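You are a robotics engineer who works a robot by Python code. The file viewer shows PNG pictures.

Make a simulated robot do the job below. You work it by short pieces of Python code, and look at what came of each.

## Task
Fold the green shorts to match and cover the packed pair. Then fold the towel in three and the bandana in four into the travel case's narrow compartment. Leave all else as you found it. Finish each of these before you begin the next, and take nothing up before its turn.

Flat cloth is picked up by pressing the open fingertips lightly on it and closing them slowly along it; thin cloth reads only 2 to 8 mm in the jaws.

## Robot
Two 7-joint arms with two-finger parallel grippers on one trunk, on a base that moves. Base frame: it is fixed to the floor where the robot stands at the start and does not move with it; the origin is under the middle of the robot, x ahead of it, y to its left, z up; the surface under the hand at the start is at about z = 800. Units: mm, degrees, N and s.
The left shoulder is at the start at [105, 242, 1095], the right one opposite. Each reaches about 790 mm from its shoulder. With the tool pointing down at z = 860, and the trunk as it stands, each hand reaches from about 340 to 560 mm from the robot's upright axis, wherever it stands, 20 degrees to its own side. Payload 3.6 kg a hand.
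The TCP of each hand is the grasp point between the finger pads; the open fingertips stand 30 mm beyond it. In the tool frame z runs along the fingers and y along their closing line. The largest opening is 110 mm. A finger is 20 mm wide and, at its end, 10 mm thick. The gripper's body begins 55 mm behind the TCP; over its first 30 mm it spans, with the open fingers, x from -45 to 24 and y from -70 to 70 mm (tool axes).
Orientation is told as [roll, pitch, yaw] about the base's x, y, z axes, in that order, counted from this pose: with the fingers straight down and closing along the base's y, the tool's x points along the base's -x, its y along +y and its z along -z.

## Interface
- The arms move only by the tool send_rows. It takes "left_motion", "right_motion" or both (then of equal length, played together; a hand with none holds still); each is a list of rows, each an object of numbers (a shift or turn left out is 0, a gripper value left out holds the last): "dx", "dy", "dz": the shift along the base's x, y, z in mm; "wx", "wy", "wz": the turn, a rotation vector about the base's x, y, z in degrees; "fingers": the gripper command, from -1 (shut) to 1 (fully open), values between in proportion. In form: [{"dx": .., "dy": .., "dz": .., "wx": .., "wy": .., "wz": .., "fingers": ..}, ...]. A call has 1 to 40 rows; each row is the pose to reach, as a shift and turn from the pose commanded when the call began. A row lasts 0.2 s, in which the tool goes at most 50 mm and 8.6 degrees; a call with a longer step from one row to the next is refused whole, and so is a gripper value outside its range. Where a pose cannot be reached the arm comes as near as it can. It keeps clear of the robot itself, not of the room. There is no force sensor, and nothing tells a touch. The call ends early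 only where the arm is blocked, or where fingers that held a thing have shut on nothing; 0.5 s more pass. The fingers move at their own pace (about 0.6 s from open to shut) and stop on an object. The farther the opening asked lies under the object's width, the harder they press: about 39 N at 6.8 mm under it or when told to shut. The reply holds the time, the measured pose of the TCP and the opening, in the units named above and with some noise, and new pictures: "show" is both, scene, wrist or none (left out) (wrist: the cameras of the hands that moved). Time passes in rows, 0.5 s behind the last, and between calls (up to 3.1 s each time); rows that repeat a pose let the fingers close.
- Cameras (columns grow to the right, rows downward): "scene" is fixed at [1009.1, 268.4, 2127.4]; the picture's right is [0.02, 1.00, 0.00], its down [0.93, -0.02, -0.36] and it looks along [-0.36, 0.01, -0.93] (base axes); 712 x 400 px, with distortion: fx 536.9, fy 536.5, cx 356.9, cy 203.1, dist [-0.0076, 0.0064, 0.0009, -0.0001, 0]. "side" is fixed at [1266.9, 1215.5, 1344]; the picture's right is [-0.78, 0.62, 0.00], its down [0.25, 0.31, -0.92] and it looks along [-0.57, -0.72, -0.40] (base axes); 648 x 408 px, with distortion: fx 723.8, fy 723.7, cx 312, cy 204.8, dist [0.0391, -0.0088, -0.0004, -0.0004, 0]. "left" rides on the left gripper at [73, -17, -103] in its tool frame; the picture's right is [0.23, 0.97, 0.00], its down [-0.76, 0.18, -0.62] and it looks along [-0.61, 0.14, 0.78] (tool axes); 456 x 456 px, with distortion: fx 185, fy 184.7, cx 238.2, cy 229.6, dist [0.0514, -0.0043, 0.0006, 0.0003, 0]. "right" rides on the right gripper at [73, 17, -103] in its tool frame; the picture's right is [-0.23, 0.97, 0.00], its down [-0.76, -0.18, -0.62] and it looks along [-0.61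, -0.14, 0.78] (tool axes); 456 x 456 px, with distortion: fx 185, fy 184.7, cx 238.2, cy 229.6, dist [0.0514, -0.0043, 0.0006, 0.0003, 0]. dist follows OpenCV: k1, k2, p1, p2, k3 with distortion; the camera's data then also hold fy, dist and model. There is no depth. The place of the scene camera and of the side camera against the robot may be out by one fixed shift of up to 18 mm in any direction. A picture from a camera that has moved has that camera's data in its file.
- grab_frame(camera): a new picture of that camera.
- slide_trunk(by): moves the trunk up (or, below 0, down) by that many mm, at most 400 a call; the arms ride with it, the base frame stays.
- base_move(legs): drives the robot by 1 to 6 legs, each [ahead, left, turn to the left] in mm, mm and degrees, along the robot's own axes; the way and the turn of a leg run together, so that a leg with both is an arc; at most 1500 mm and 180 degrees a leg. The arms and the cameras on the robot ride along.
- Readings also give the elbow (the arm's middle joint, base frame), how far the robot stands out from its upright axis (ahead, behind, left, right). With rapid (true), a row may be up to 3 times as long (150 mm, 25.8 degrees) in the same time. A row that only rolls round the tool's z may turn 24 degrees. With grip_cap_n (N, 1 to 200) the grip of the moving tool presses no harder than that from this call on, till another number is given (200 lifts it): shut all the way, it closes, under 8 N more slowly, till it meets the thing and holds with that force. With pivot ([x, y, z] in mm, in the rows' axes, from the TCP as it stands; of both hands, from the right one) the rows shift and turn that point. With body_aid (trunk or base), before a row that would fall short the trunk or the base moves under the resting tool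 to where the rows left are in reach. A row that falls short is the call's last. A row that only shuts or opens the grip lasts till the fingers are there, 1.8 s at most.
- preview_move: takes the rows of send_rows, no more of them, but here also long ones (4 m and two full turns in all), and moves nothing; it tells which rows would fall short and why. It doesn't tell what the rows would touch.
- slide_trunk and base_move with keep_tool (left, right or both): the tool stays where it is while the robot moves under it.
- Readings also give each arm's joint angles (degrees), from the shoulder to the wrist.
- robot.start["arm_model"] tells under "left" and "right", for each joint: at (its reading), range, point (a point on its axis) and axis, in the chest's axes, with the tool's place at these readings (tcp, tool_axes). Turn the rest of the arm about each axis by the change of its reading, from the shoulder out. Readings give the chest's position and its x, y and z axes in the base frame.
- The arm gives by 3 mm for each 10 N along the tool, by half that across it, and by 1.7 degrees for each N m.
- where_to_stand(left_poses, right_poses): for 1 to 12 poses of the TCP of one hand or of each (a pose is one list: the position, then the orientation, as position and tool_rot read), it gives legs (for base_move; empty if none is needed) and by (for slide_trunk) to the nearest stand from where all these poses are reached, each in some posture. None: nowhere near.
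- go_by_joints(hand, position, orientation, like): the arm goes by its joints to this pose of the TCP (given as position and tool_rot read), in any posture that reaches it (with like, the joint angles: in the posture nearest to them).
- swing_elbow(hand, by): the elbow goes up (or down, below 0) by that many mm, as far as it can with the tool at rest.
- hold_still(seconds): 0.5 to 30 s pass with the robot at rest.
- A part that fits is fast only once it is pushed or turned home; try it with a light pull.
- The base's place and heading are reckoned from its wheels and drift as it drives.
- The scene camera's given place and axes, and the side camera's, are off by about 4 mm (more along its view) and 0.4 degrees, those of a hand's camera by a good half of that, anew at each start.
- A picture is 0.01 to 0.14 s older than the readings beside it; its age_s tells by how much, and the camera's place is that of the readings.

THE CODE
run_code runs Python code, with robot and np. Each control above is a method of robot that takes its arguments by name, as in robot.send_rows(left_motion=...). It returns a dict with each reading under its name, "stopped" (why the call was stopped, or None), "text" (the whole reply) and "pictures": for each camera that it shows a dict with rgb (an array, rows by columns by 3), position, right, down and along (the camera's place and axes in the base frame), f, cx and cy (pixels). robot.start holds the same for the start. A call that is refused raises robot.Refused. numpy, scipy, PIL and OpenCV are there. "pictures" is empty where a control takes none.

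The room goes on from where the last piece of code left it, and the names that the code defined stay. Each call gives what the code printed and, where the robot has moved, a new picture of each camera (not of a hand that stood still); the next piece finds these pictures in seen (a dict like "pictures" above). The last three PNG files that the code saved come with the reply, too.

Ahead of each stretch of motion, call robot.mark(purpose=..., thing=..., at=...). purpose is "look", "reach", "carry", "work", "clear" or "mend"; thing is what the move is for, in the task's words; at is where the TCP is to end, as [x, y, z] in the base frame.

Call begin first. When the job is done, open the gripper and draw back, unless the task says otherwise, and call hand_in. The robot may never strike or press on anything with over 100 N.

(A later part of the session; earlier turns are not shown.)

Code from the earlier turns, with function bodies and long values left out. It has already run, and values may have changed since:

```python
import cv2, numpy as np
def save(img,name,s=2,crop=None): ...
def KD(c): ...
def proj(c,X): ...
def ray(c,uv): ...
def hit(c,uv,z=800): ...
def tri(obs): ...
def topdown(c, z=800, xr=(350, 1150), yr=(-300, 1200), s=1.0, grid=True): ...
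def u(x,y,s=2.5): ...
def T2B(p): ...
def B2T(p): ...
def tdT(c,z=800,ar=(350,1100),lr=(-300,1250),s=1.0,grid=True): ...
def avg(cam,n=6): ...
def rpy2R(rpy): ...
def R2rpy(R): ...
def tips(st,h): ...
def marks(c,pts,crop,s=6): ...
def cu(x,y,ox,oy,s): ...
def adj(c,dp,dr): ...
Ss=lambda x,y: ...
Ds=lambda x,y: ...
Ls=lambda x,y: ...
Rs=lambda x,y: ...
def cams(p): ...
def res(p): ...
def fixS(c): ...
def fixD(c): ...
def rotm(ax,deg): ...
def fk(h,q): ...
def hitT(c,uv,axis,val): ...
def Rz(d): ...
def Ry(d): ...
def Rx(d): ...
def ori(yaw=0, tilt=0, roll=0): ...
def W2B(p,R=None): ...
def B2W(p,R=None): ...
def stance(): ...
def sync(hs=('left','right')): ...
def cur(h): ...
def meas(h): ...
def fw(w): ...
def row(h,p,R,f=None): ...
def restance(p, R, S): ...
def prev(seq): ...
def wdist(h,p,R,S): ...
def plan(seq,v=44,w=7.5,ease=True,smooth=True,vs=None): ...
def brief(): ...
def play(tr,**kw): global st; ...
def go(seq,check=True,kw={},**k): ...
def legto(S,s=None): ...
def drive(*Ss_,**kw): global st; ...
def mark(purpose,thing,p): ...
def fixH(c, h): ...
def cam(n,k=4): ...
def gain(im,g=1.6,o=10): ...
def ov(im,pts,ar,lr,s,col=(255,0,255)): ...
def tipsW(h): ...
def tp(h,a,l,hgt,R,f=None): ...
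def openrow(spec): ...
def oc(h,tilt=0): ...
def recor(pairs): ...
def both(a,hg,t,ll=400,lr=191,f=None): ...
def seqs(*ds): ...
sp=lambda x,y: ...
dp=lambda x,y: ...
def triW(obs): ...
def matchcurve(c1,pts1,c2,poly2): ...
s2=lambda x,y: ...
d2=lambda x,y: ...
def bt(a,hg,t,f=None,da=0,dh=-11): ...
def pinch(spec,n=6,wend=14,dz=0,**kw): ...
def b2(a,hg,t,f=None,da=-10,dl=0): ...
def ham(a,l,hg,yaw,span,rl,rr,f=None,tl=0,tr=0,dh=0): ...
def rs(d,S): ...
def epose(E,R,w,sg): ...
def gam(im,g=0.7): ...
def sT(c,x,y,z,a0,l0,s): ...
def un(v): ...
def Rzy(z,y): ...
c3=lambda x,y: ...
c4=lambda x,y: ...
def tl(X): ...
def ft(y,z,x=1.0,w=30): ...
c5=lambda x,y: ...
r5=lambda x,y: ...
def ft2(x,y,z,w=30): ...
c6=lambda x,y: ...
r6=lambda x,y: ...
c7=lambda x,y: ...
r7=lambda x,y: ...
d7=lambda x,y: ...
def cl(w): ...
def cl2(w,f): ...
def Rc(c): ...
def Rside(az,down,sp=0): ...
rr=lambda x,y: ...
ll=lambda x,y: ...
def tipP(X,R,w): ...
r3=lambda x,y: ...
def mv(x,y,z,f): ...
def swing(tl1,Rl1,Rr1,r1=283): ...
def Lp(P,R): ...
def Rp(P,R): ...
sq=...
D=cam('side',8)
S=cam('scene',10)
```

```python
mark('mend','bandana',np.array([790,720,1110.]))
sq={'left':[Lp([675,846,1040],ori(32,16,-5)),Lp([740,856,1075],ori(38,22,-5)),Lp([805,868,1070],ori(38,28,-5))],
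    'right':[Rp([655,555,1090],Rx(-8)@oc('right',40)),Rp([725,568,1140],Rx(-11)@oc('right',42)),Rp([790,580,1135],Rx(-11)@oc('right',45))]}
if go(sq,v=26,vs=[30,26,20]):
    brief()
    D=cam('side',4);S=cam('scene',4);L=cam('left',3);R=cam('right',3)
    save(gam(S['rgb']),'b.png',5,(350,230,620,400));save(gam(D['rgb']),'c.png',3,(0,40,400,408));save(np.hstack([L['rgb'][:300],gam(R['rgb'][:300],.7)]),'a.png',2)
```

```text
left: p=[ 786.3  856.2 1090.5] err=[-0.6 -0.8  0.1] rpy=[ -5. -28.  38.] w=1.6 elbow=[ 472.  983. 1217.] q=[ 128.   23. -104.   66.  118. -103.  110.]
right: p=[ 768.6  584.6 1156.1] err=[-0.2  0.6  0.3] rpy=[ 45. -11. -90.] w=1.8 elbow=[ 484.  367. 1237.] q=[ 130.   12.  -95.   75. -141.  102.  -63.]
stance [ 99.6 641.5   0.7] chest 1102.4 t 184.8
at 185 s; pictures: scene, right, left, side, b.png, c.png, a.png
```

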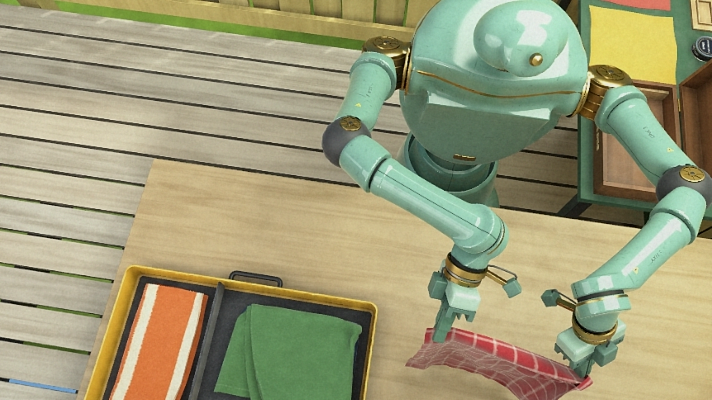

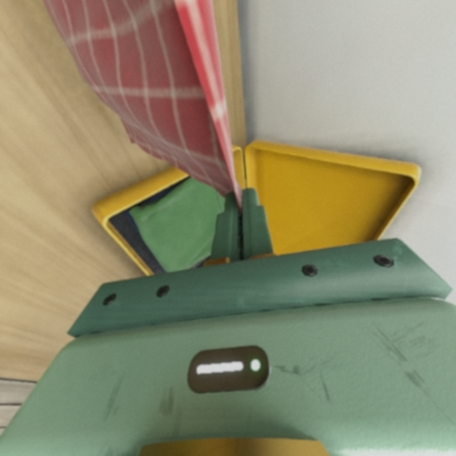

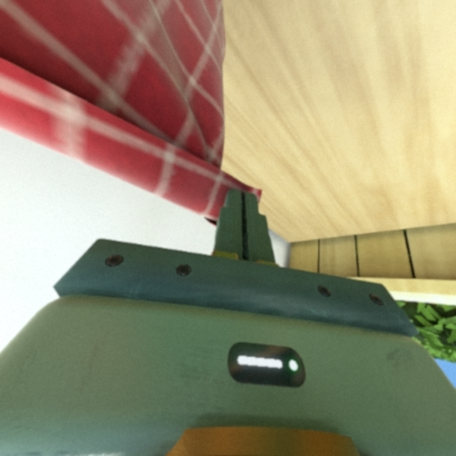

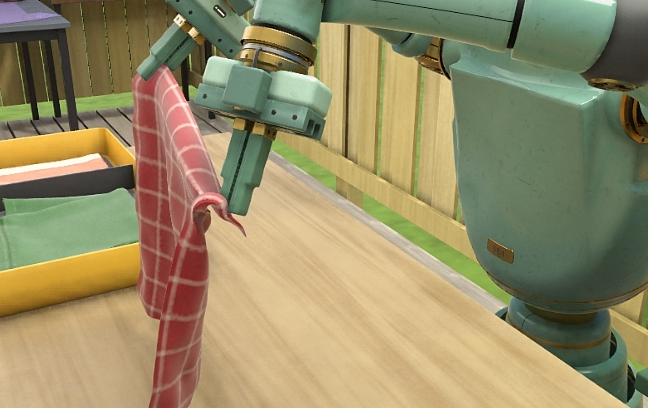

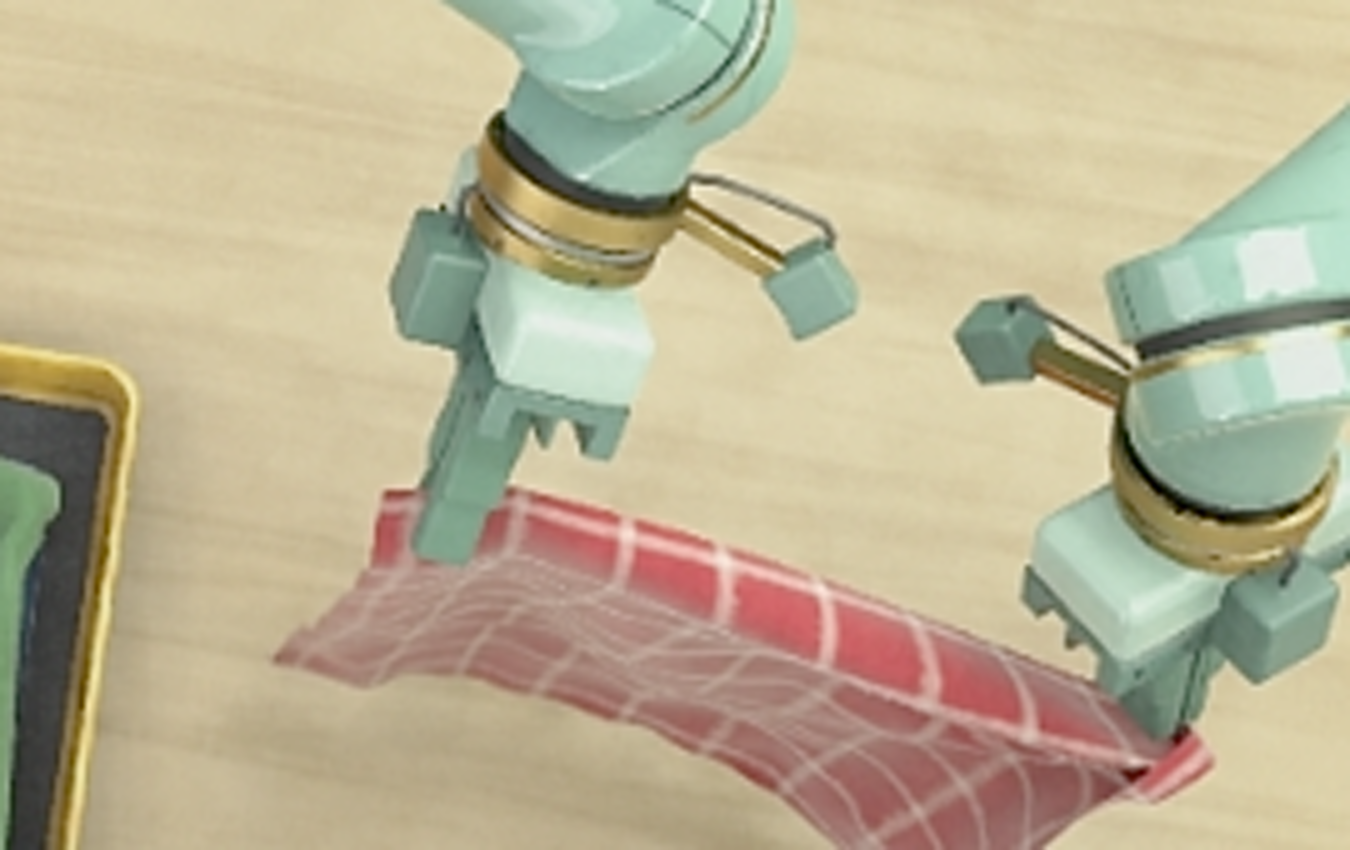

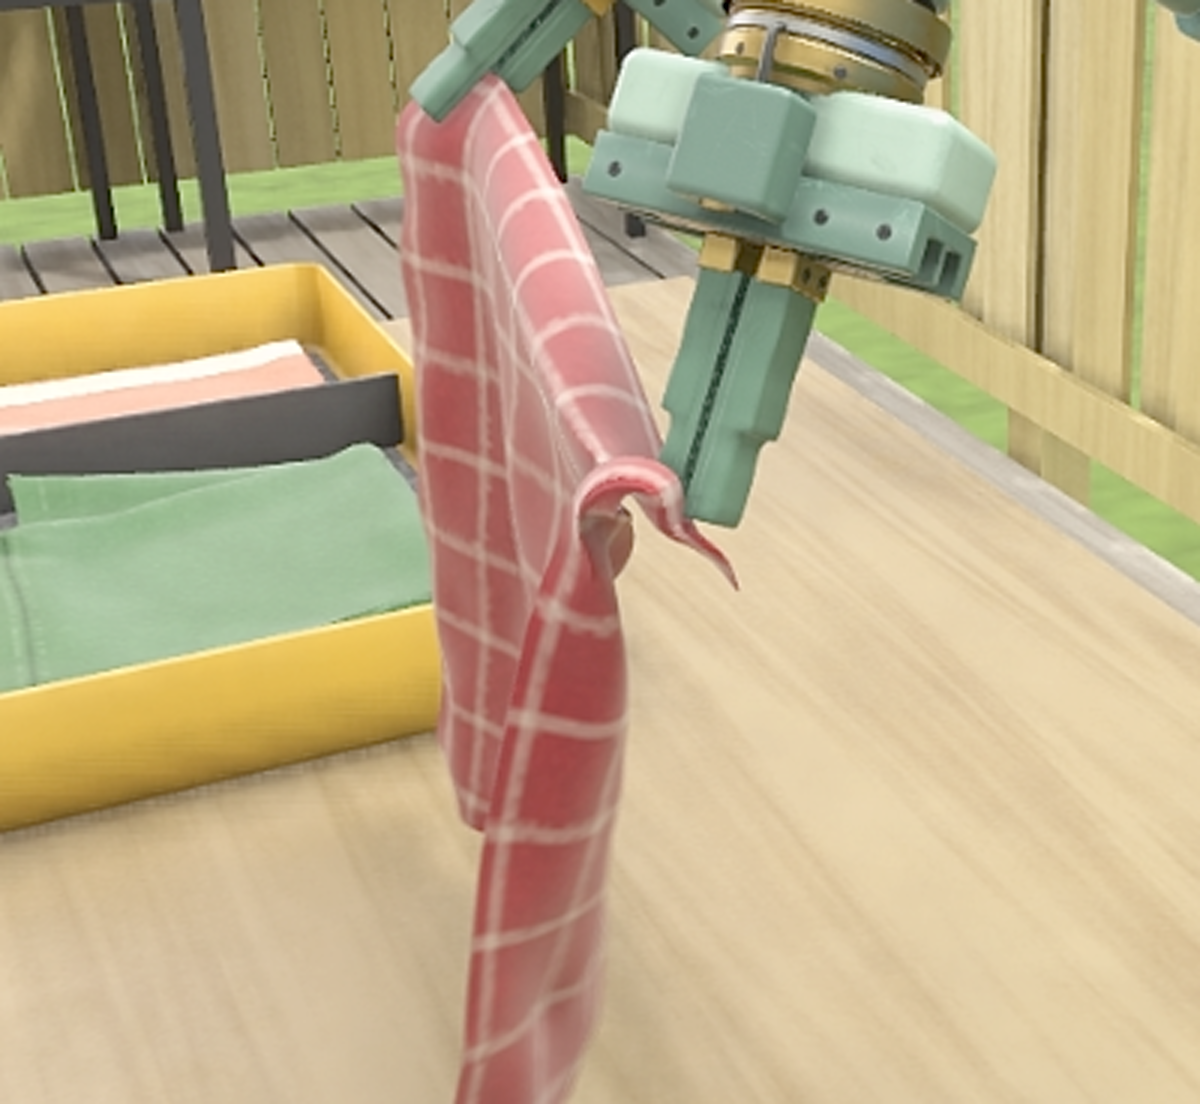

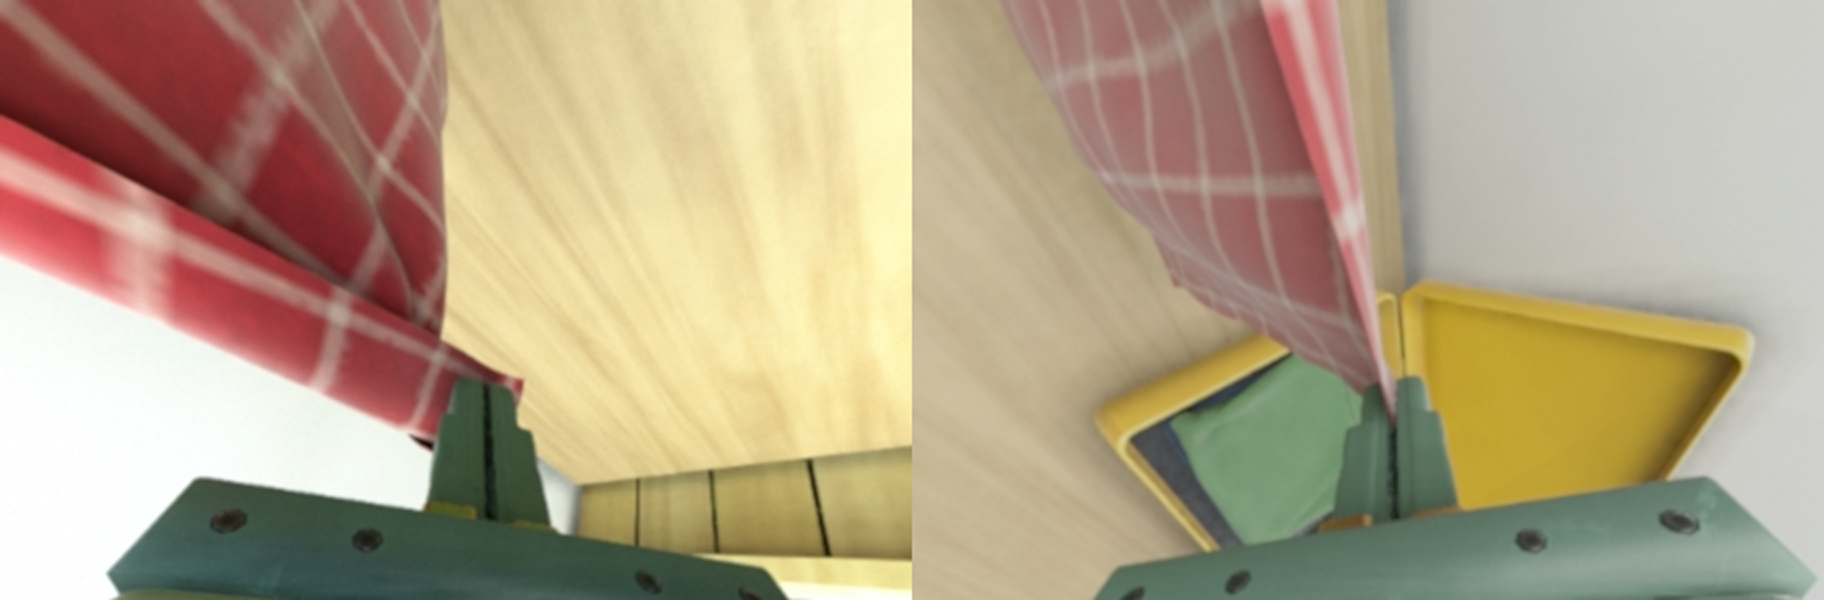

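```python
mark('work','bandana',np.array([600,700,980.]))
sq={'left':[Lp([790,862,1048],ori(42,24,-5)),Lp([735,850,1026],ori(42,16,-5)),Lp([675,846,993],ori(36,8,-5)),Lp([618,845,952],ori(26,0,-5))],
    'right':[Rp([775,571,1100],Rx(-9)@oc('right',45)),Rp([718,558,1068],Rx(-7)@oc('right',44)),Rp([655,552,1024],Rx(-4)@oc('right',42)),Rp([596,550,974],Rx(-2)@oc('right',38))]}
if go(sq,v=26,vs=[22,26,28,28]):
    brief()
    D=cam('side',4);S=cam('scene',6)
    save(gam(S['rgb']),'b.png',5,(350,200,620,400));save(gam(D['rgb']),'c.png',3,(100,70,500,408))
```

```text
left: p=[607.7 843.1 980. ] err=[-1.1 -0.2  0.1] rpy=[-5.  0. 26.] w=1.6 elbow=[ 424. 1089. 1173.] q=[ 123.   46. -102.  106.  135. -100.  115.]
right: p=[576.2 550.8 997.5] err=[-1.4 -0.  -0.1] rpy=[ 38.  -2. -90.] w=1.8 elbow=[ 477.  269. 1182.] q=[ 122.   31.  -97.  132. -150.  111.  -24.]
stance [ 99.6 641.5   0.7] chest 1102.4 t 188.1
at 188 s; pictures: scene, right, left, side, b.png, c.png
```

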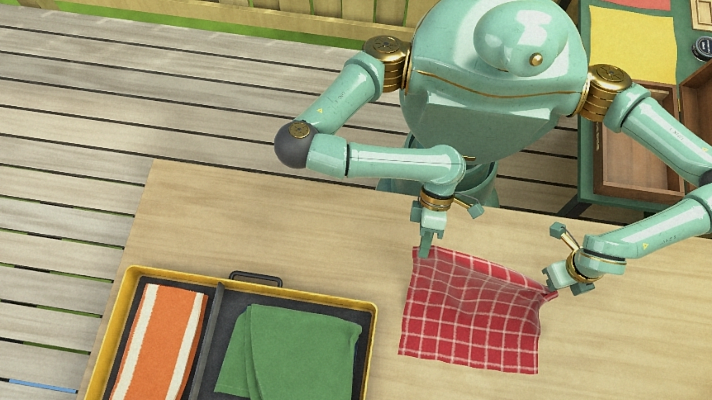

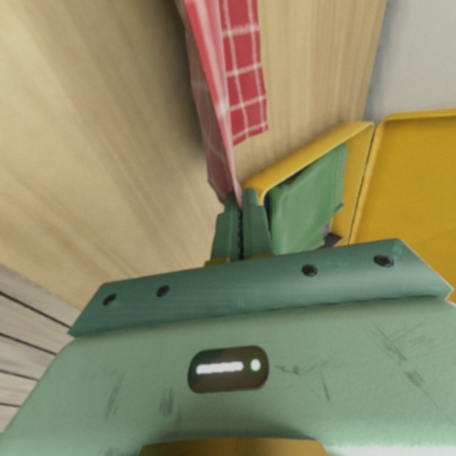

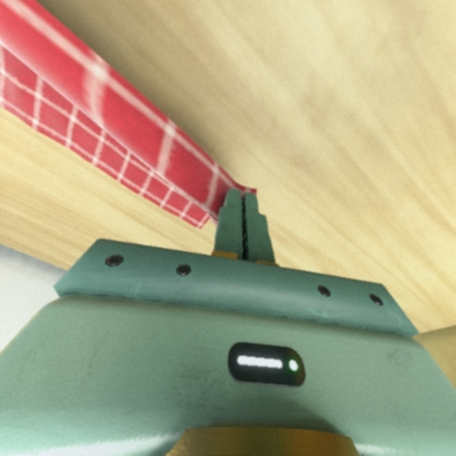

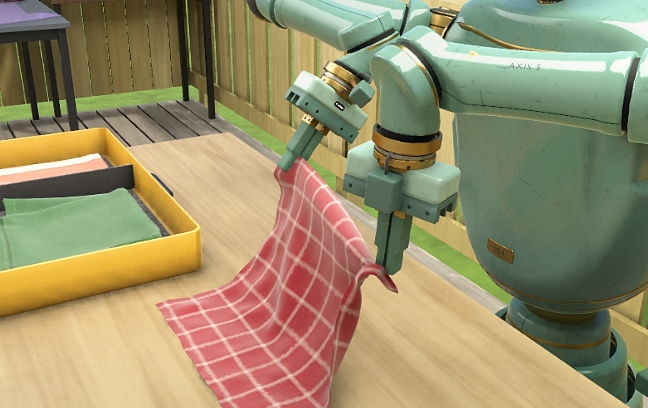

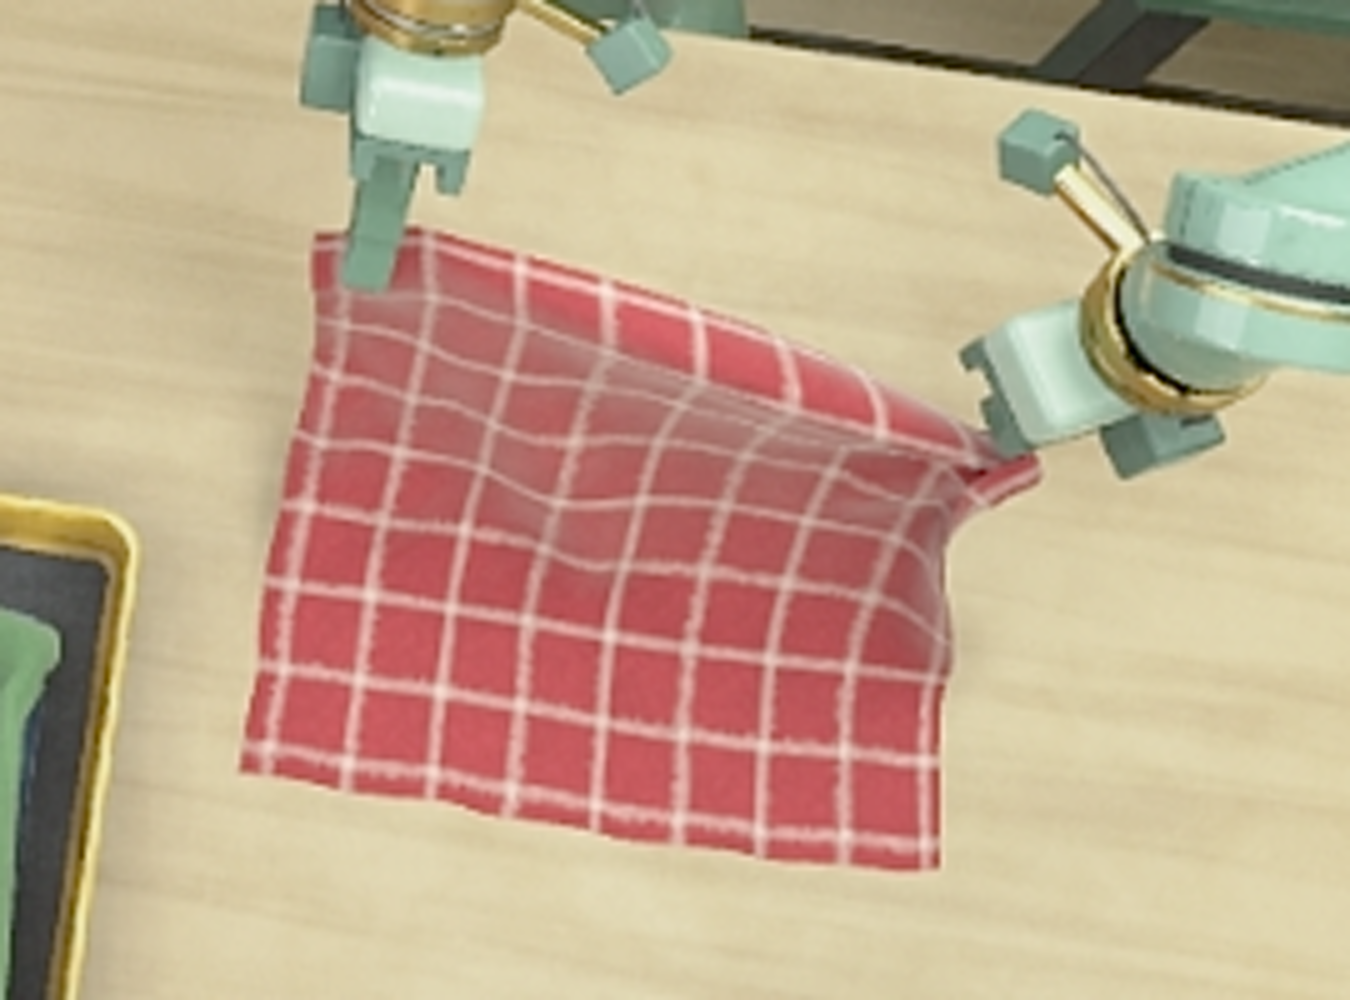

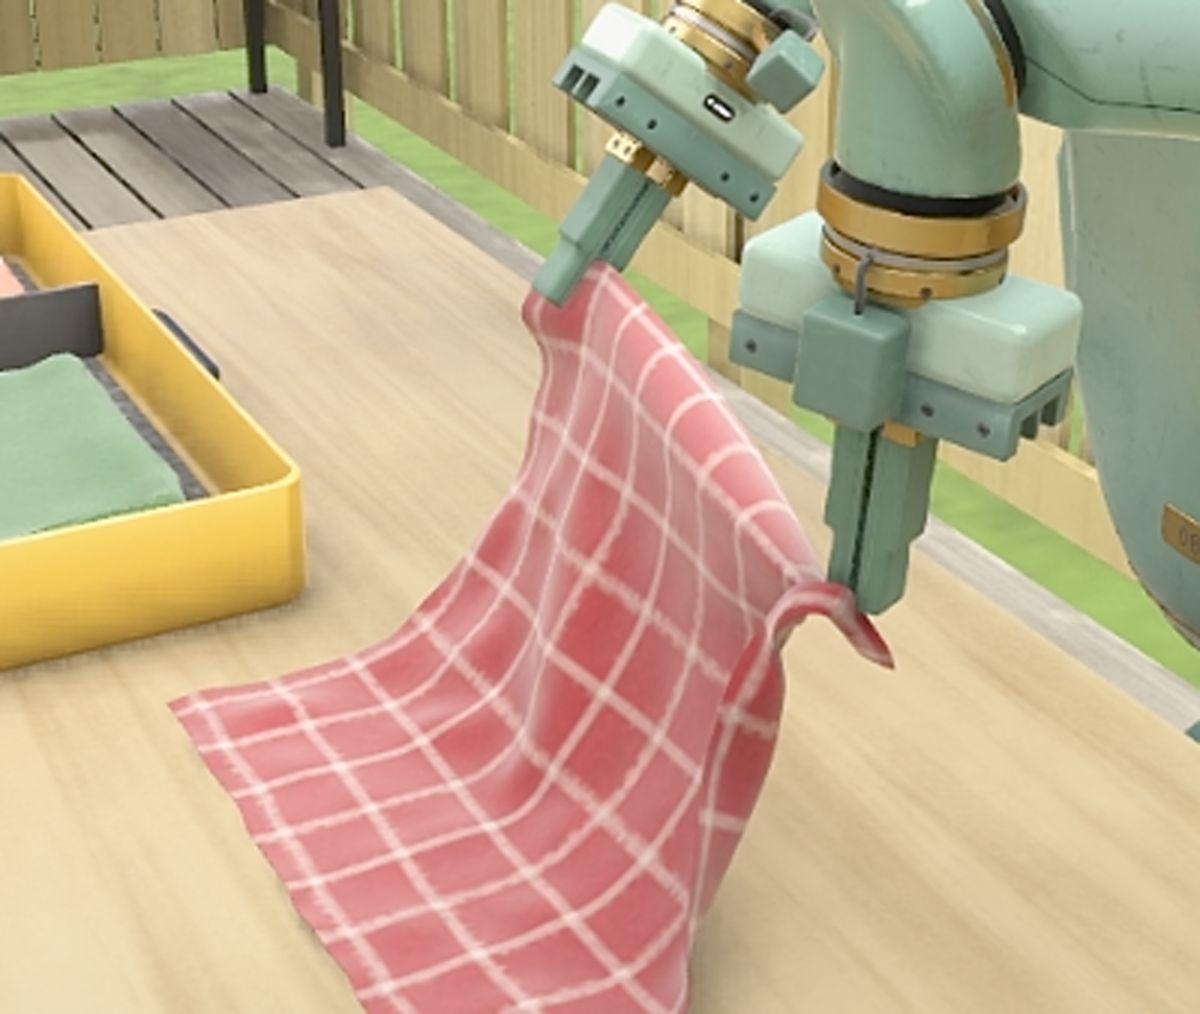

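```python
print(hitT(S,np.array([cu(240,772,350,200,5),cu(938,868,350,200,5),cu(295,585,350,200,5),cu(928,680,350,200,5)]),2,802).round())
for tiltL,tiltR in ((-12,25),(-8,30),(-15,20)):
    print(prev({'left':[Lp([565,850,895],ori(15,tiltL/2,-5)),Lp([522,858,812],ori(5,tiltL,0))],'right':[Rp([542,552,912],oc('right',32)),Rp([497,553,815],oc('right',tiltR))]})[:250])
```

```text
[[803. 533. 802.]
 [796. 862. 802.]
 [711. 549. 802.]
 [710. 854. 802.]]
every row is in reach
every row is in reach
every row is in reach
at 188 s; pictures: scene, side
```

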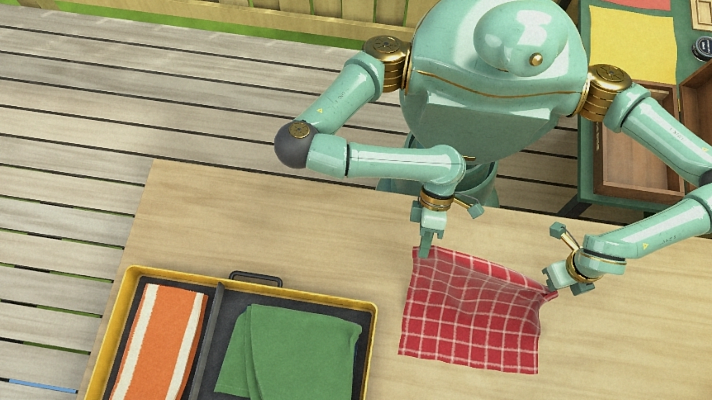

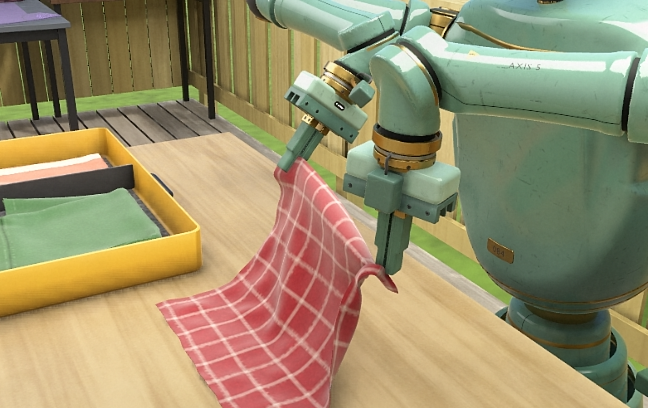

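```python
sq={'left':[Lp([555,849,897],ori(16,-6,-4)),Lp([494,855,845],ori(6,-13,-2)),Lp([492,857,808],ori(3,-13,0))],
    'right':[Rp([530,551,912],oc('right',30)),Rp([471,552,850],oc('right',23)),Rp([470,552,814],oc('right',23))]}
if go(sq,v=26,vs=[28,26,16]):
    brief()
    D=cam('side',4);S=cam('scene',6);L=cam('left',3);R=cam('right',3)
    save(gam(S['rgb']),'b.png',5,(350,180,620,380));save(gam(D['rgb']),'c.png',3,(140,130,560,408));save(np.hstack([L['rgb'][:300],gam(R['rgb'][:300],.7)]),'a.png',2)
```

```text
PREVIEW right hand would fall short: row 6, 7 (row 6: joint 4 at its end (1 is at the shoulder); short by 9.0 mm and 1.0 degrees; another posture of the arm reaches the last pose; with body_aid the robot looks for a place from which the rows are in reach)
at 188 s; pictures: scene, side
```

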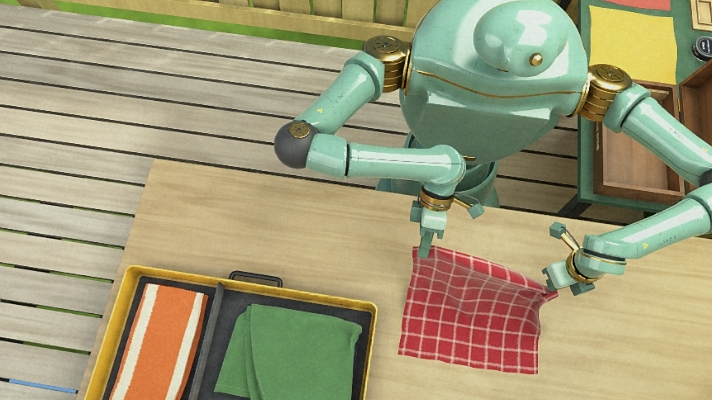

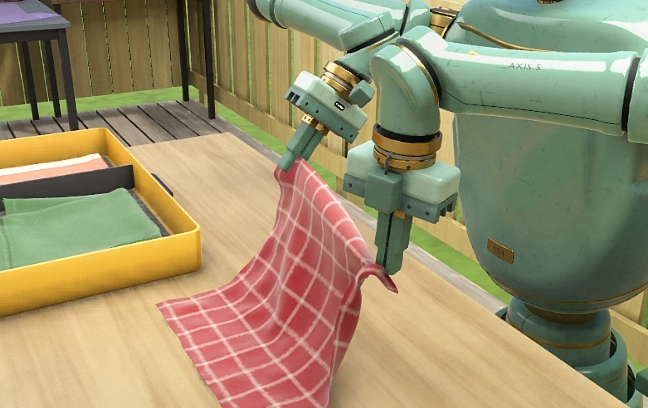

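```python
sq={'left':[Lp([558,849,897],ori(16,-6,-4)),Lp([502,855,845],ori(6,-13,-2)),Lp([500,857,808],ori(3,-13,0))],
    'right':[Rp([534,551,912],oc('right',27)),Rp([479,552,850],oc('right',18)),Rp([478,552,814],oc('right',19))]}
if go(sq,v=26,vs=[28,26,16]):
    brief()
    D=cam('side',4);S=cam('scene',6);L=cam('left',3);R=cam('right',3)
    save(gam(S['rgb']),'b.png',5,(350,180,620,380));save(gam(D['rgb']),'c.png',3,(140,130,560,408));save(np.hstack([L['rgb'][:300],gam(R['rgb'][:300],.7)]),'a.png',2)
```

```text
left: p=[496.9 856.  837.6] err=[-0.6 -0.8  0.3] rpy=[-0. 13.  3.] w=1.6 elbow=[ 417. 1110. 1097.] q=[ 105.   51. -107.  121.  124.  -96.  100.]
right: p=[467.4 552.6 842.7] err=[-0.8  0.6  0.3] rpy=[ 19.   0. -90.] w=1.8 elbow=[ 496.  284. 1082.] q=[ 102.   28. -107.  140. -155.  106.   -7.]
stance [ 99.6 641.5   0.7] chest 1102.3 t 190.8
at 191 s; pictures: scene, right, left, side, b.png, c.png, a.png
```

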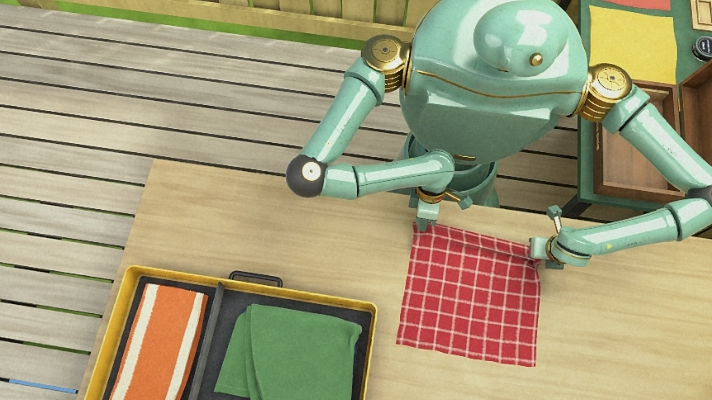

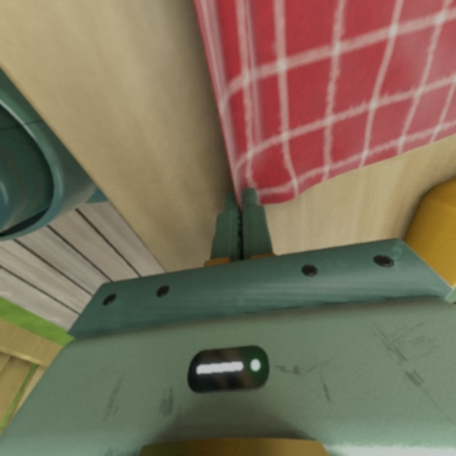

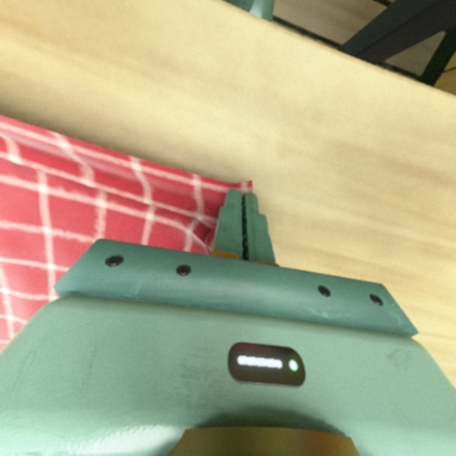

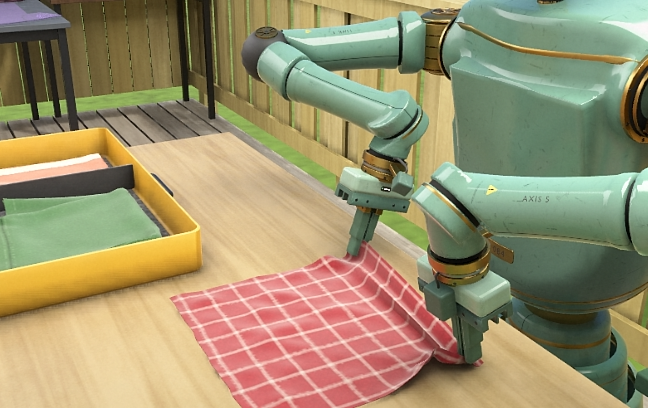

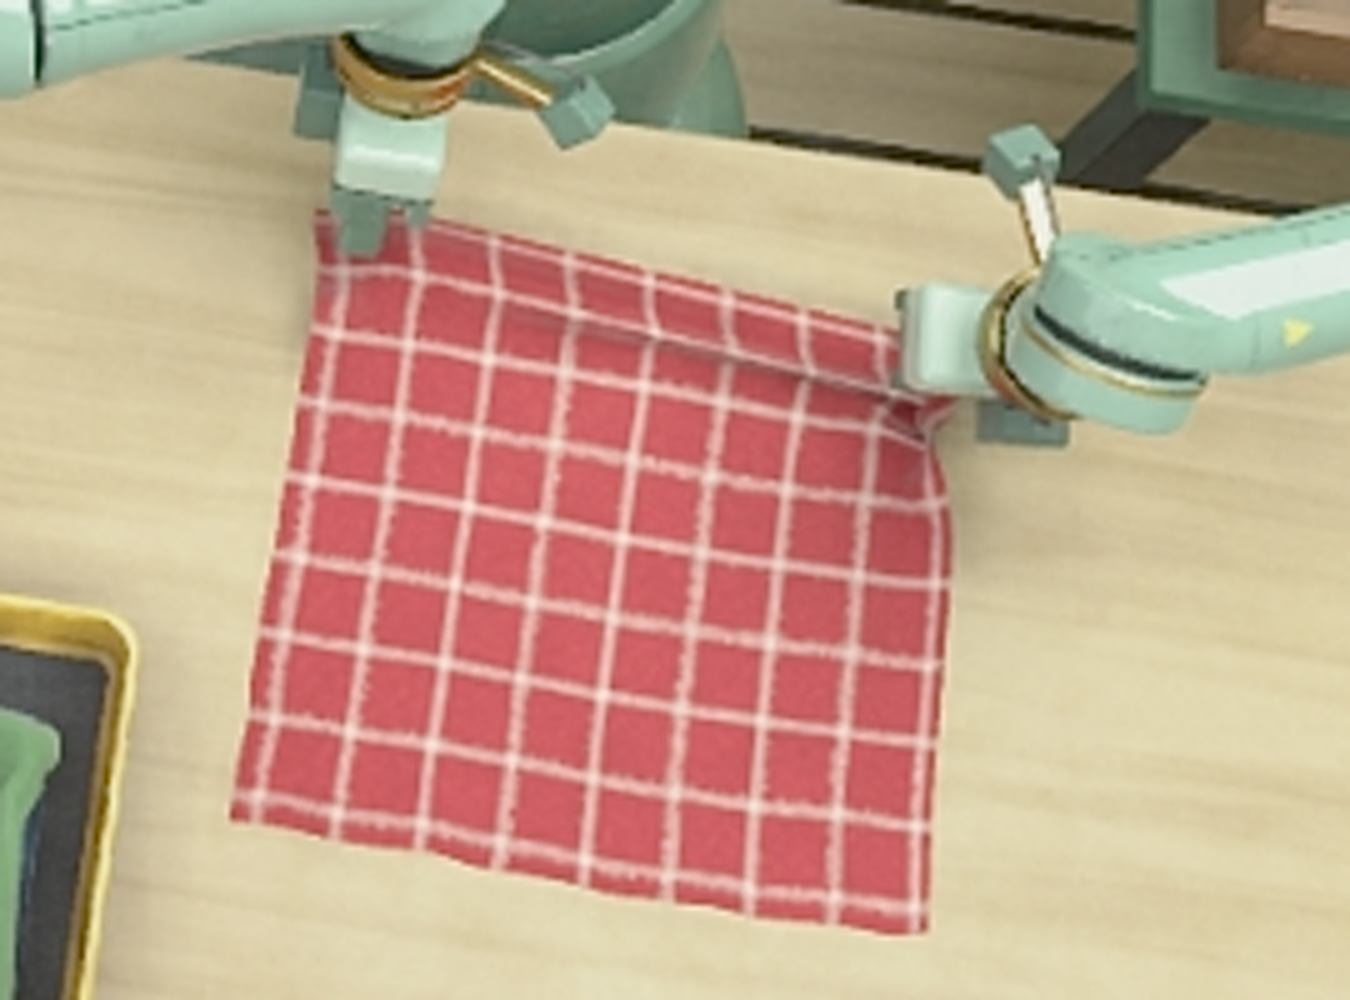

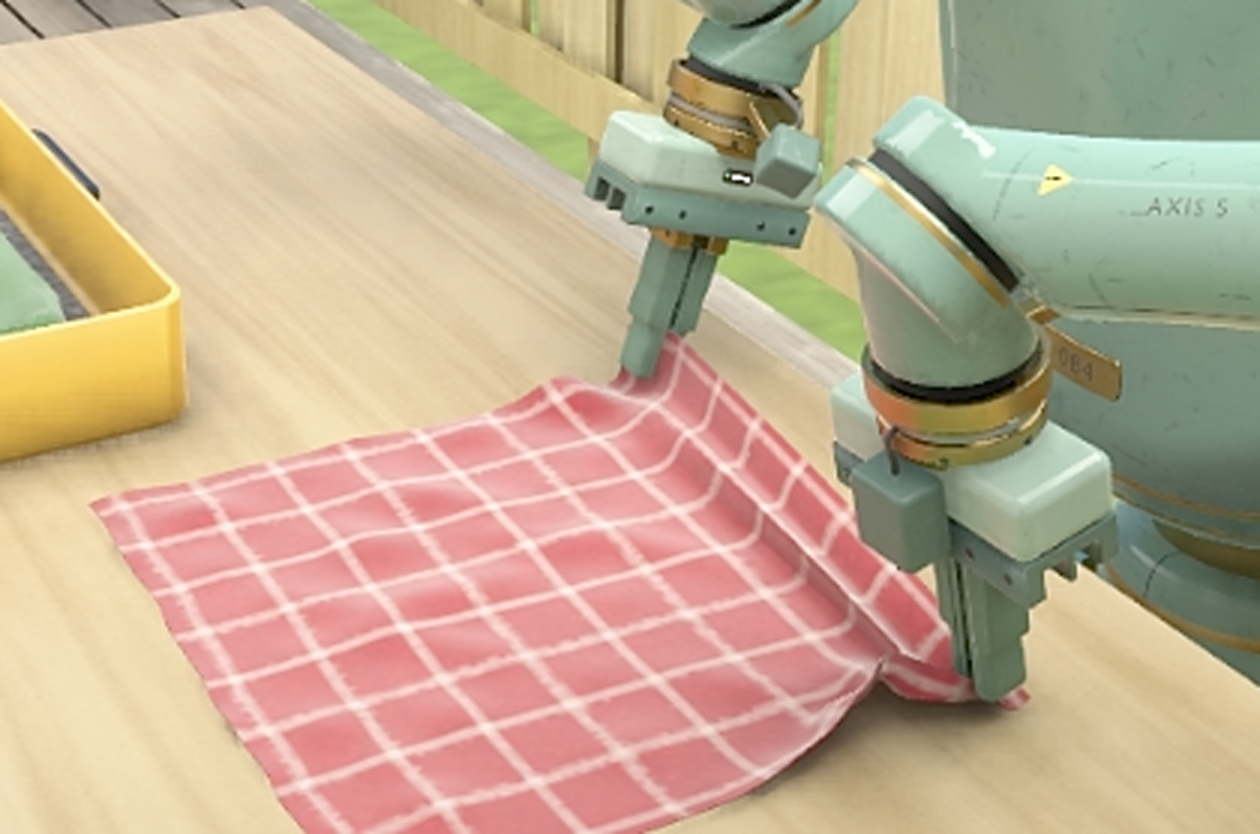

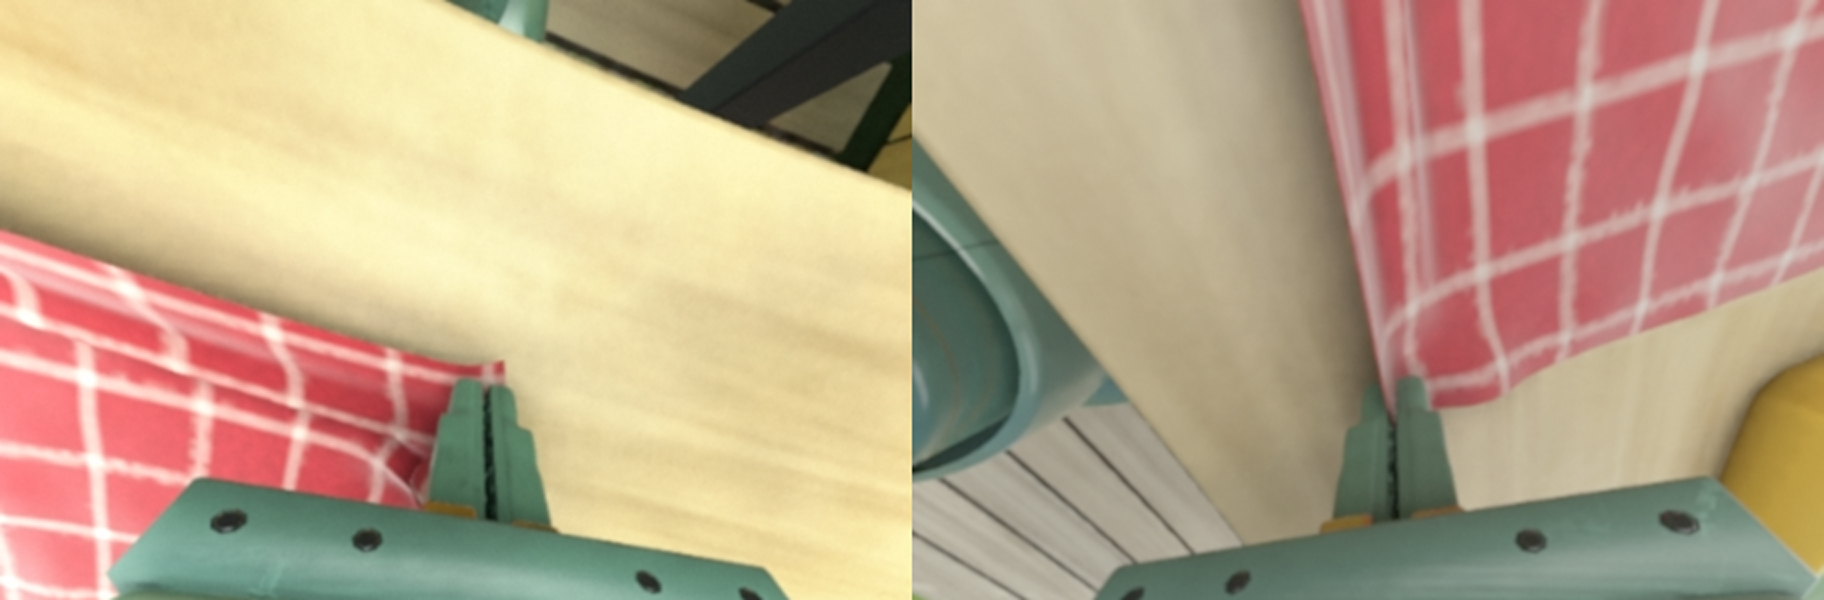

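```python
mark('clear','bandana',np.array([490,700,900.]))
RL=ori(3,-13,0);RR=oc('right',19)
play({'left':[Lp([492,856,808],RL),(Lp([491,856,810],RL)[0],RL,fw(20))],'right':[Rp([475,552,814],RR),(Rp([466,552,815],RR)[0],RR,fw(30))]})
sq={'left':[tp('left',492,858,55,ori(-8,-8,0),fw(26)),tp('left',600,850,85,ori(-50,0,6),fw(38))],
    'right':[tp('right',472,552,58,oc('right',12),fw(32)),tp('right',600,553,85,oc('right',12),fw(38))]}
if go(sq,v=36):
    brief()
    D=cam('side',4);S=cam('scene',8);L=cam('left',3);R=cam('right',3)
    save(gam(tdT(S,802,(400,850),(470,930),2.4)),'b.png',1);save(gam(D['rgb']),'c.png',3,(140,130,560,408));save(np.hstack([L['rgb'][:300],gam(R['rgb'][:300],.7)]),'a.png',2)
```

```text
left: p=[597.3 848.2 910.1] err=[-0.3  0.2  0.3] rpy=[  6.  -0. -50.] w=37.6 elbow=[ 439. 1088. 1107.] q=[ 106.   45.  -93.  112.  121. -109.   51.]
right: p=[593.8 553.5 915.4] err=[-0.   0.5  0.1] rpy=[ 12.   0. -90.] w=38.7 elbow=[ 490.  272. 1129.] q=[ 111.   30.  -97.  113. -128.  100.  -36.]
stance [ 99.6 641.5   0.7] chest 1101.3 t 193.9
at 194 s; pictures: scene, right, left, side, b.png, c.png, a.png
```

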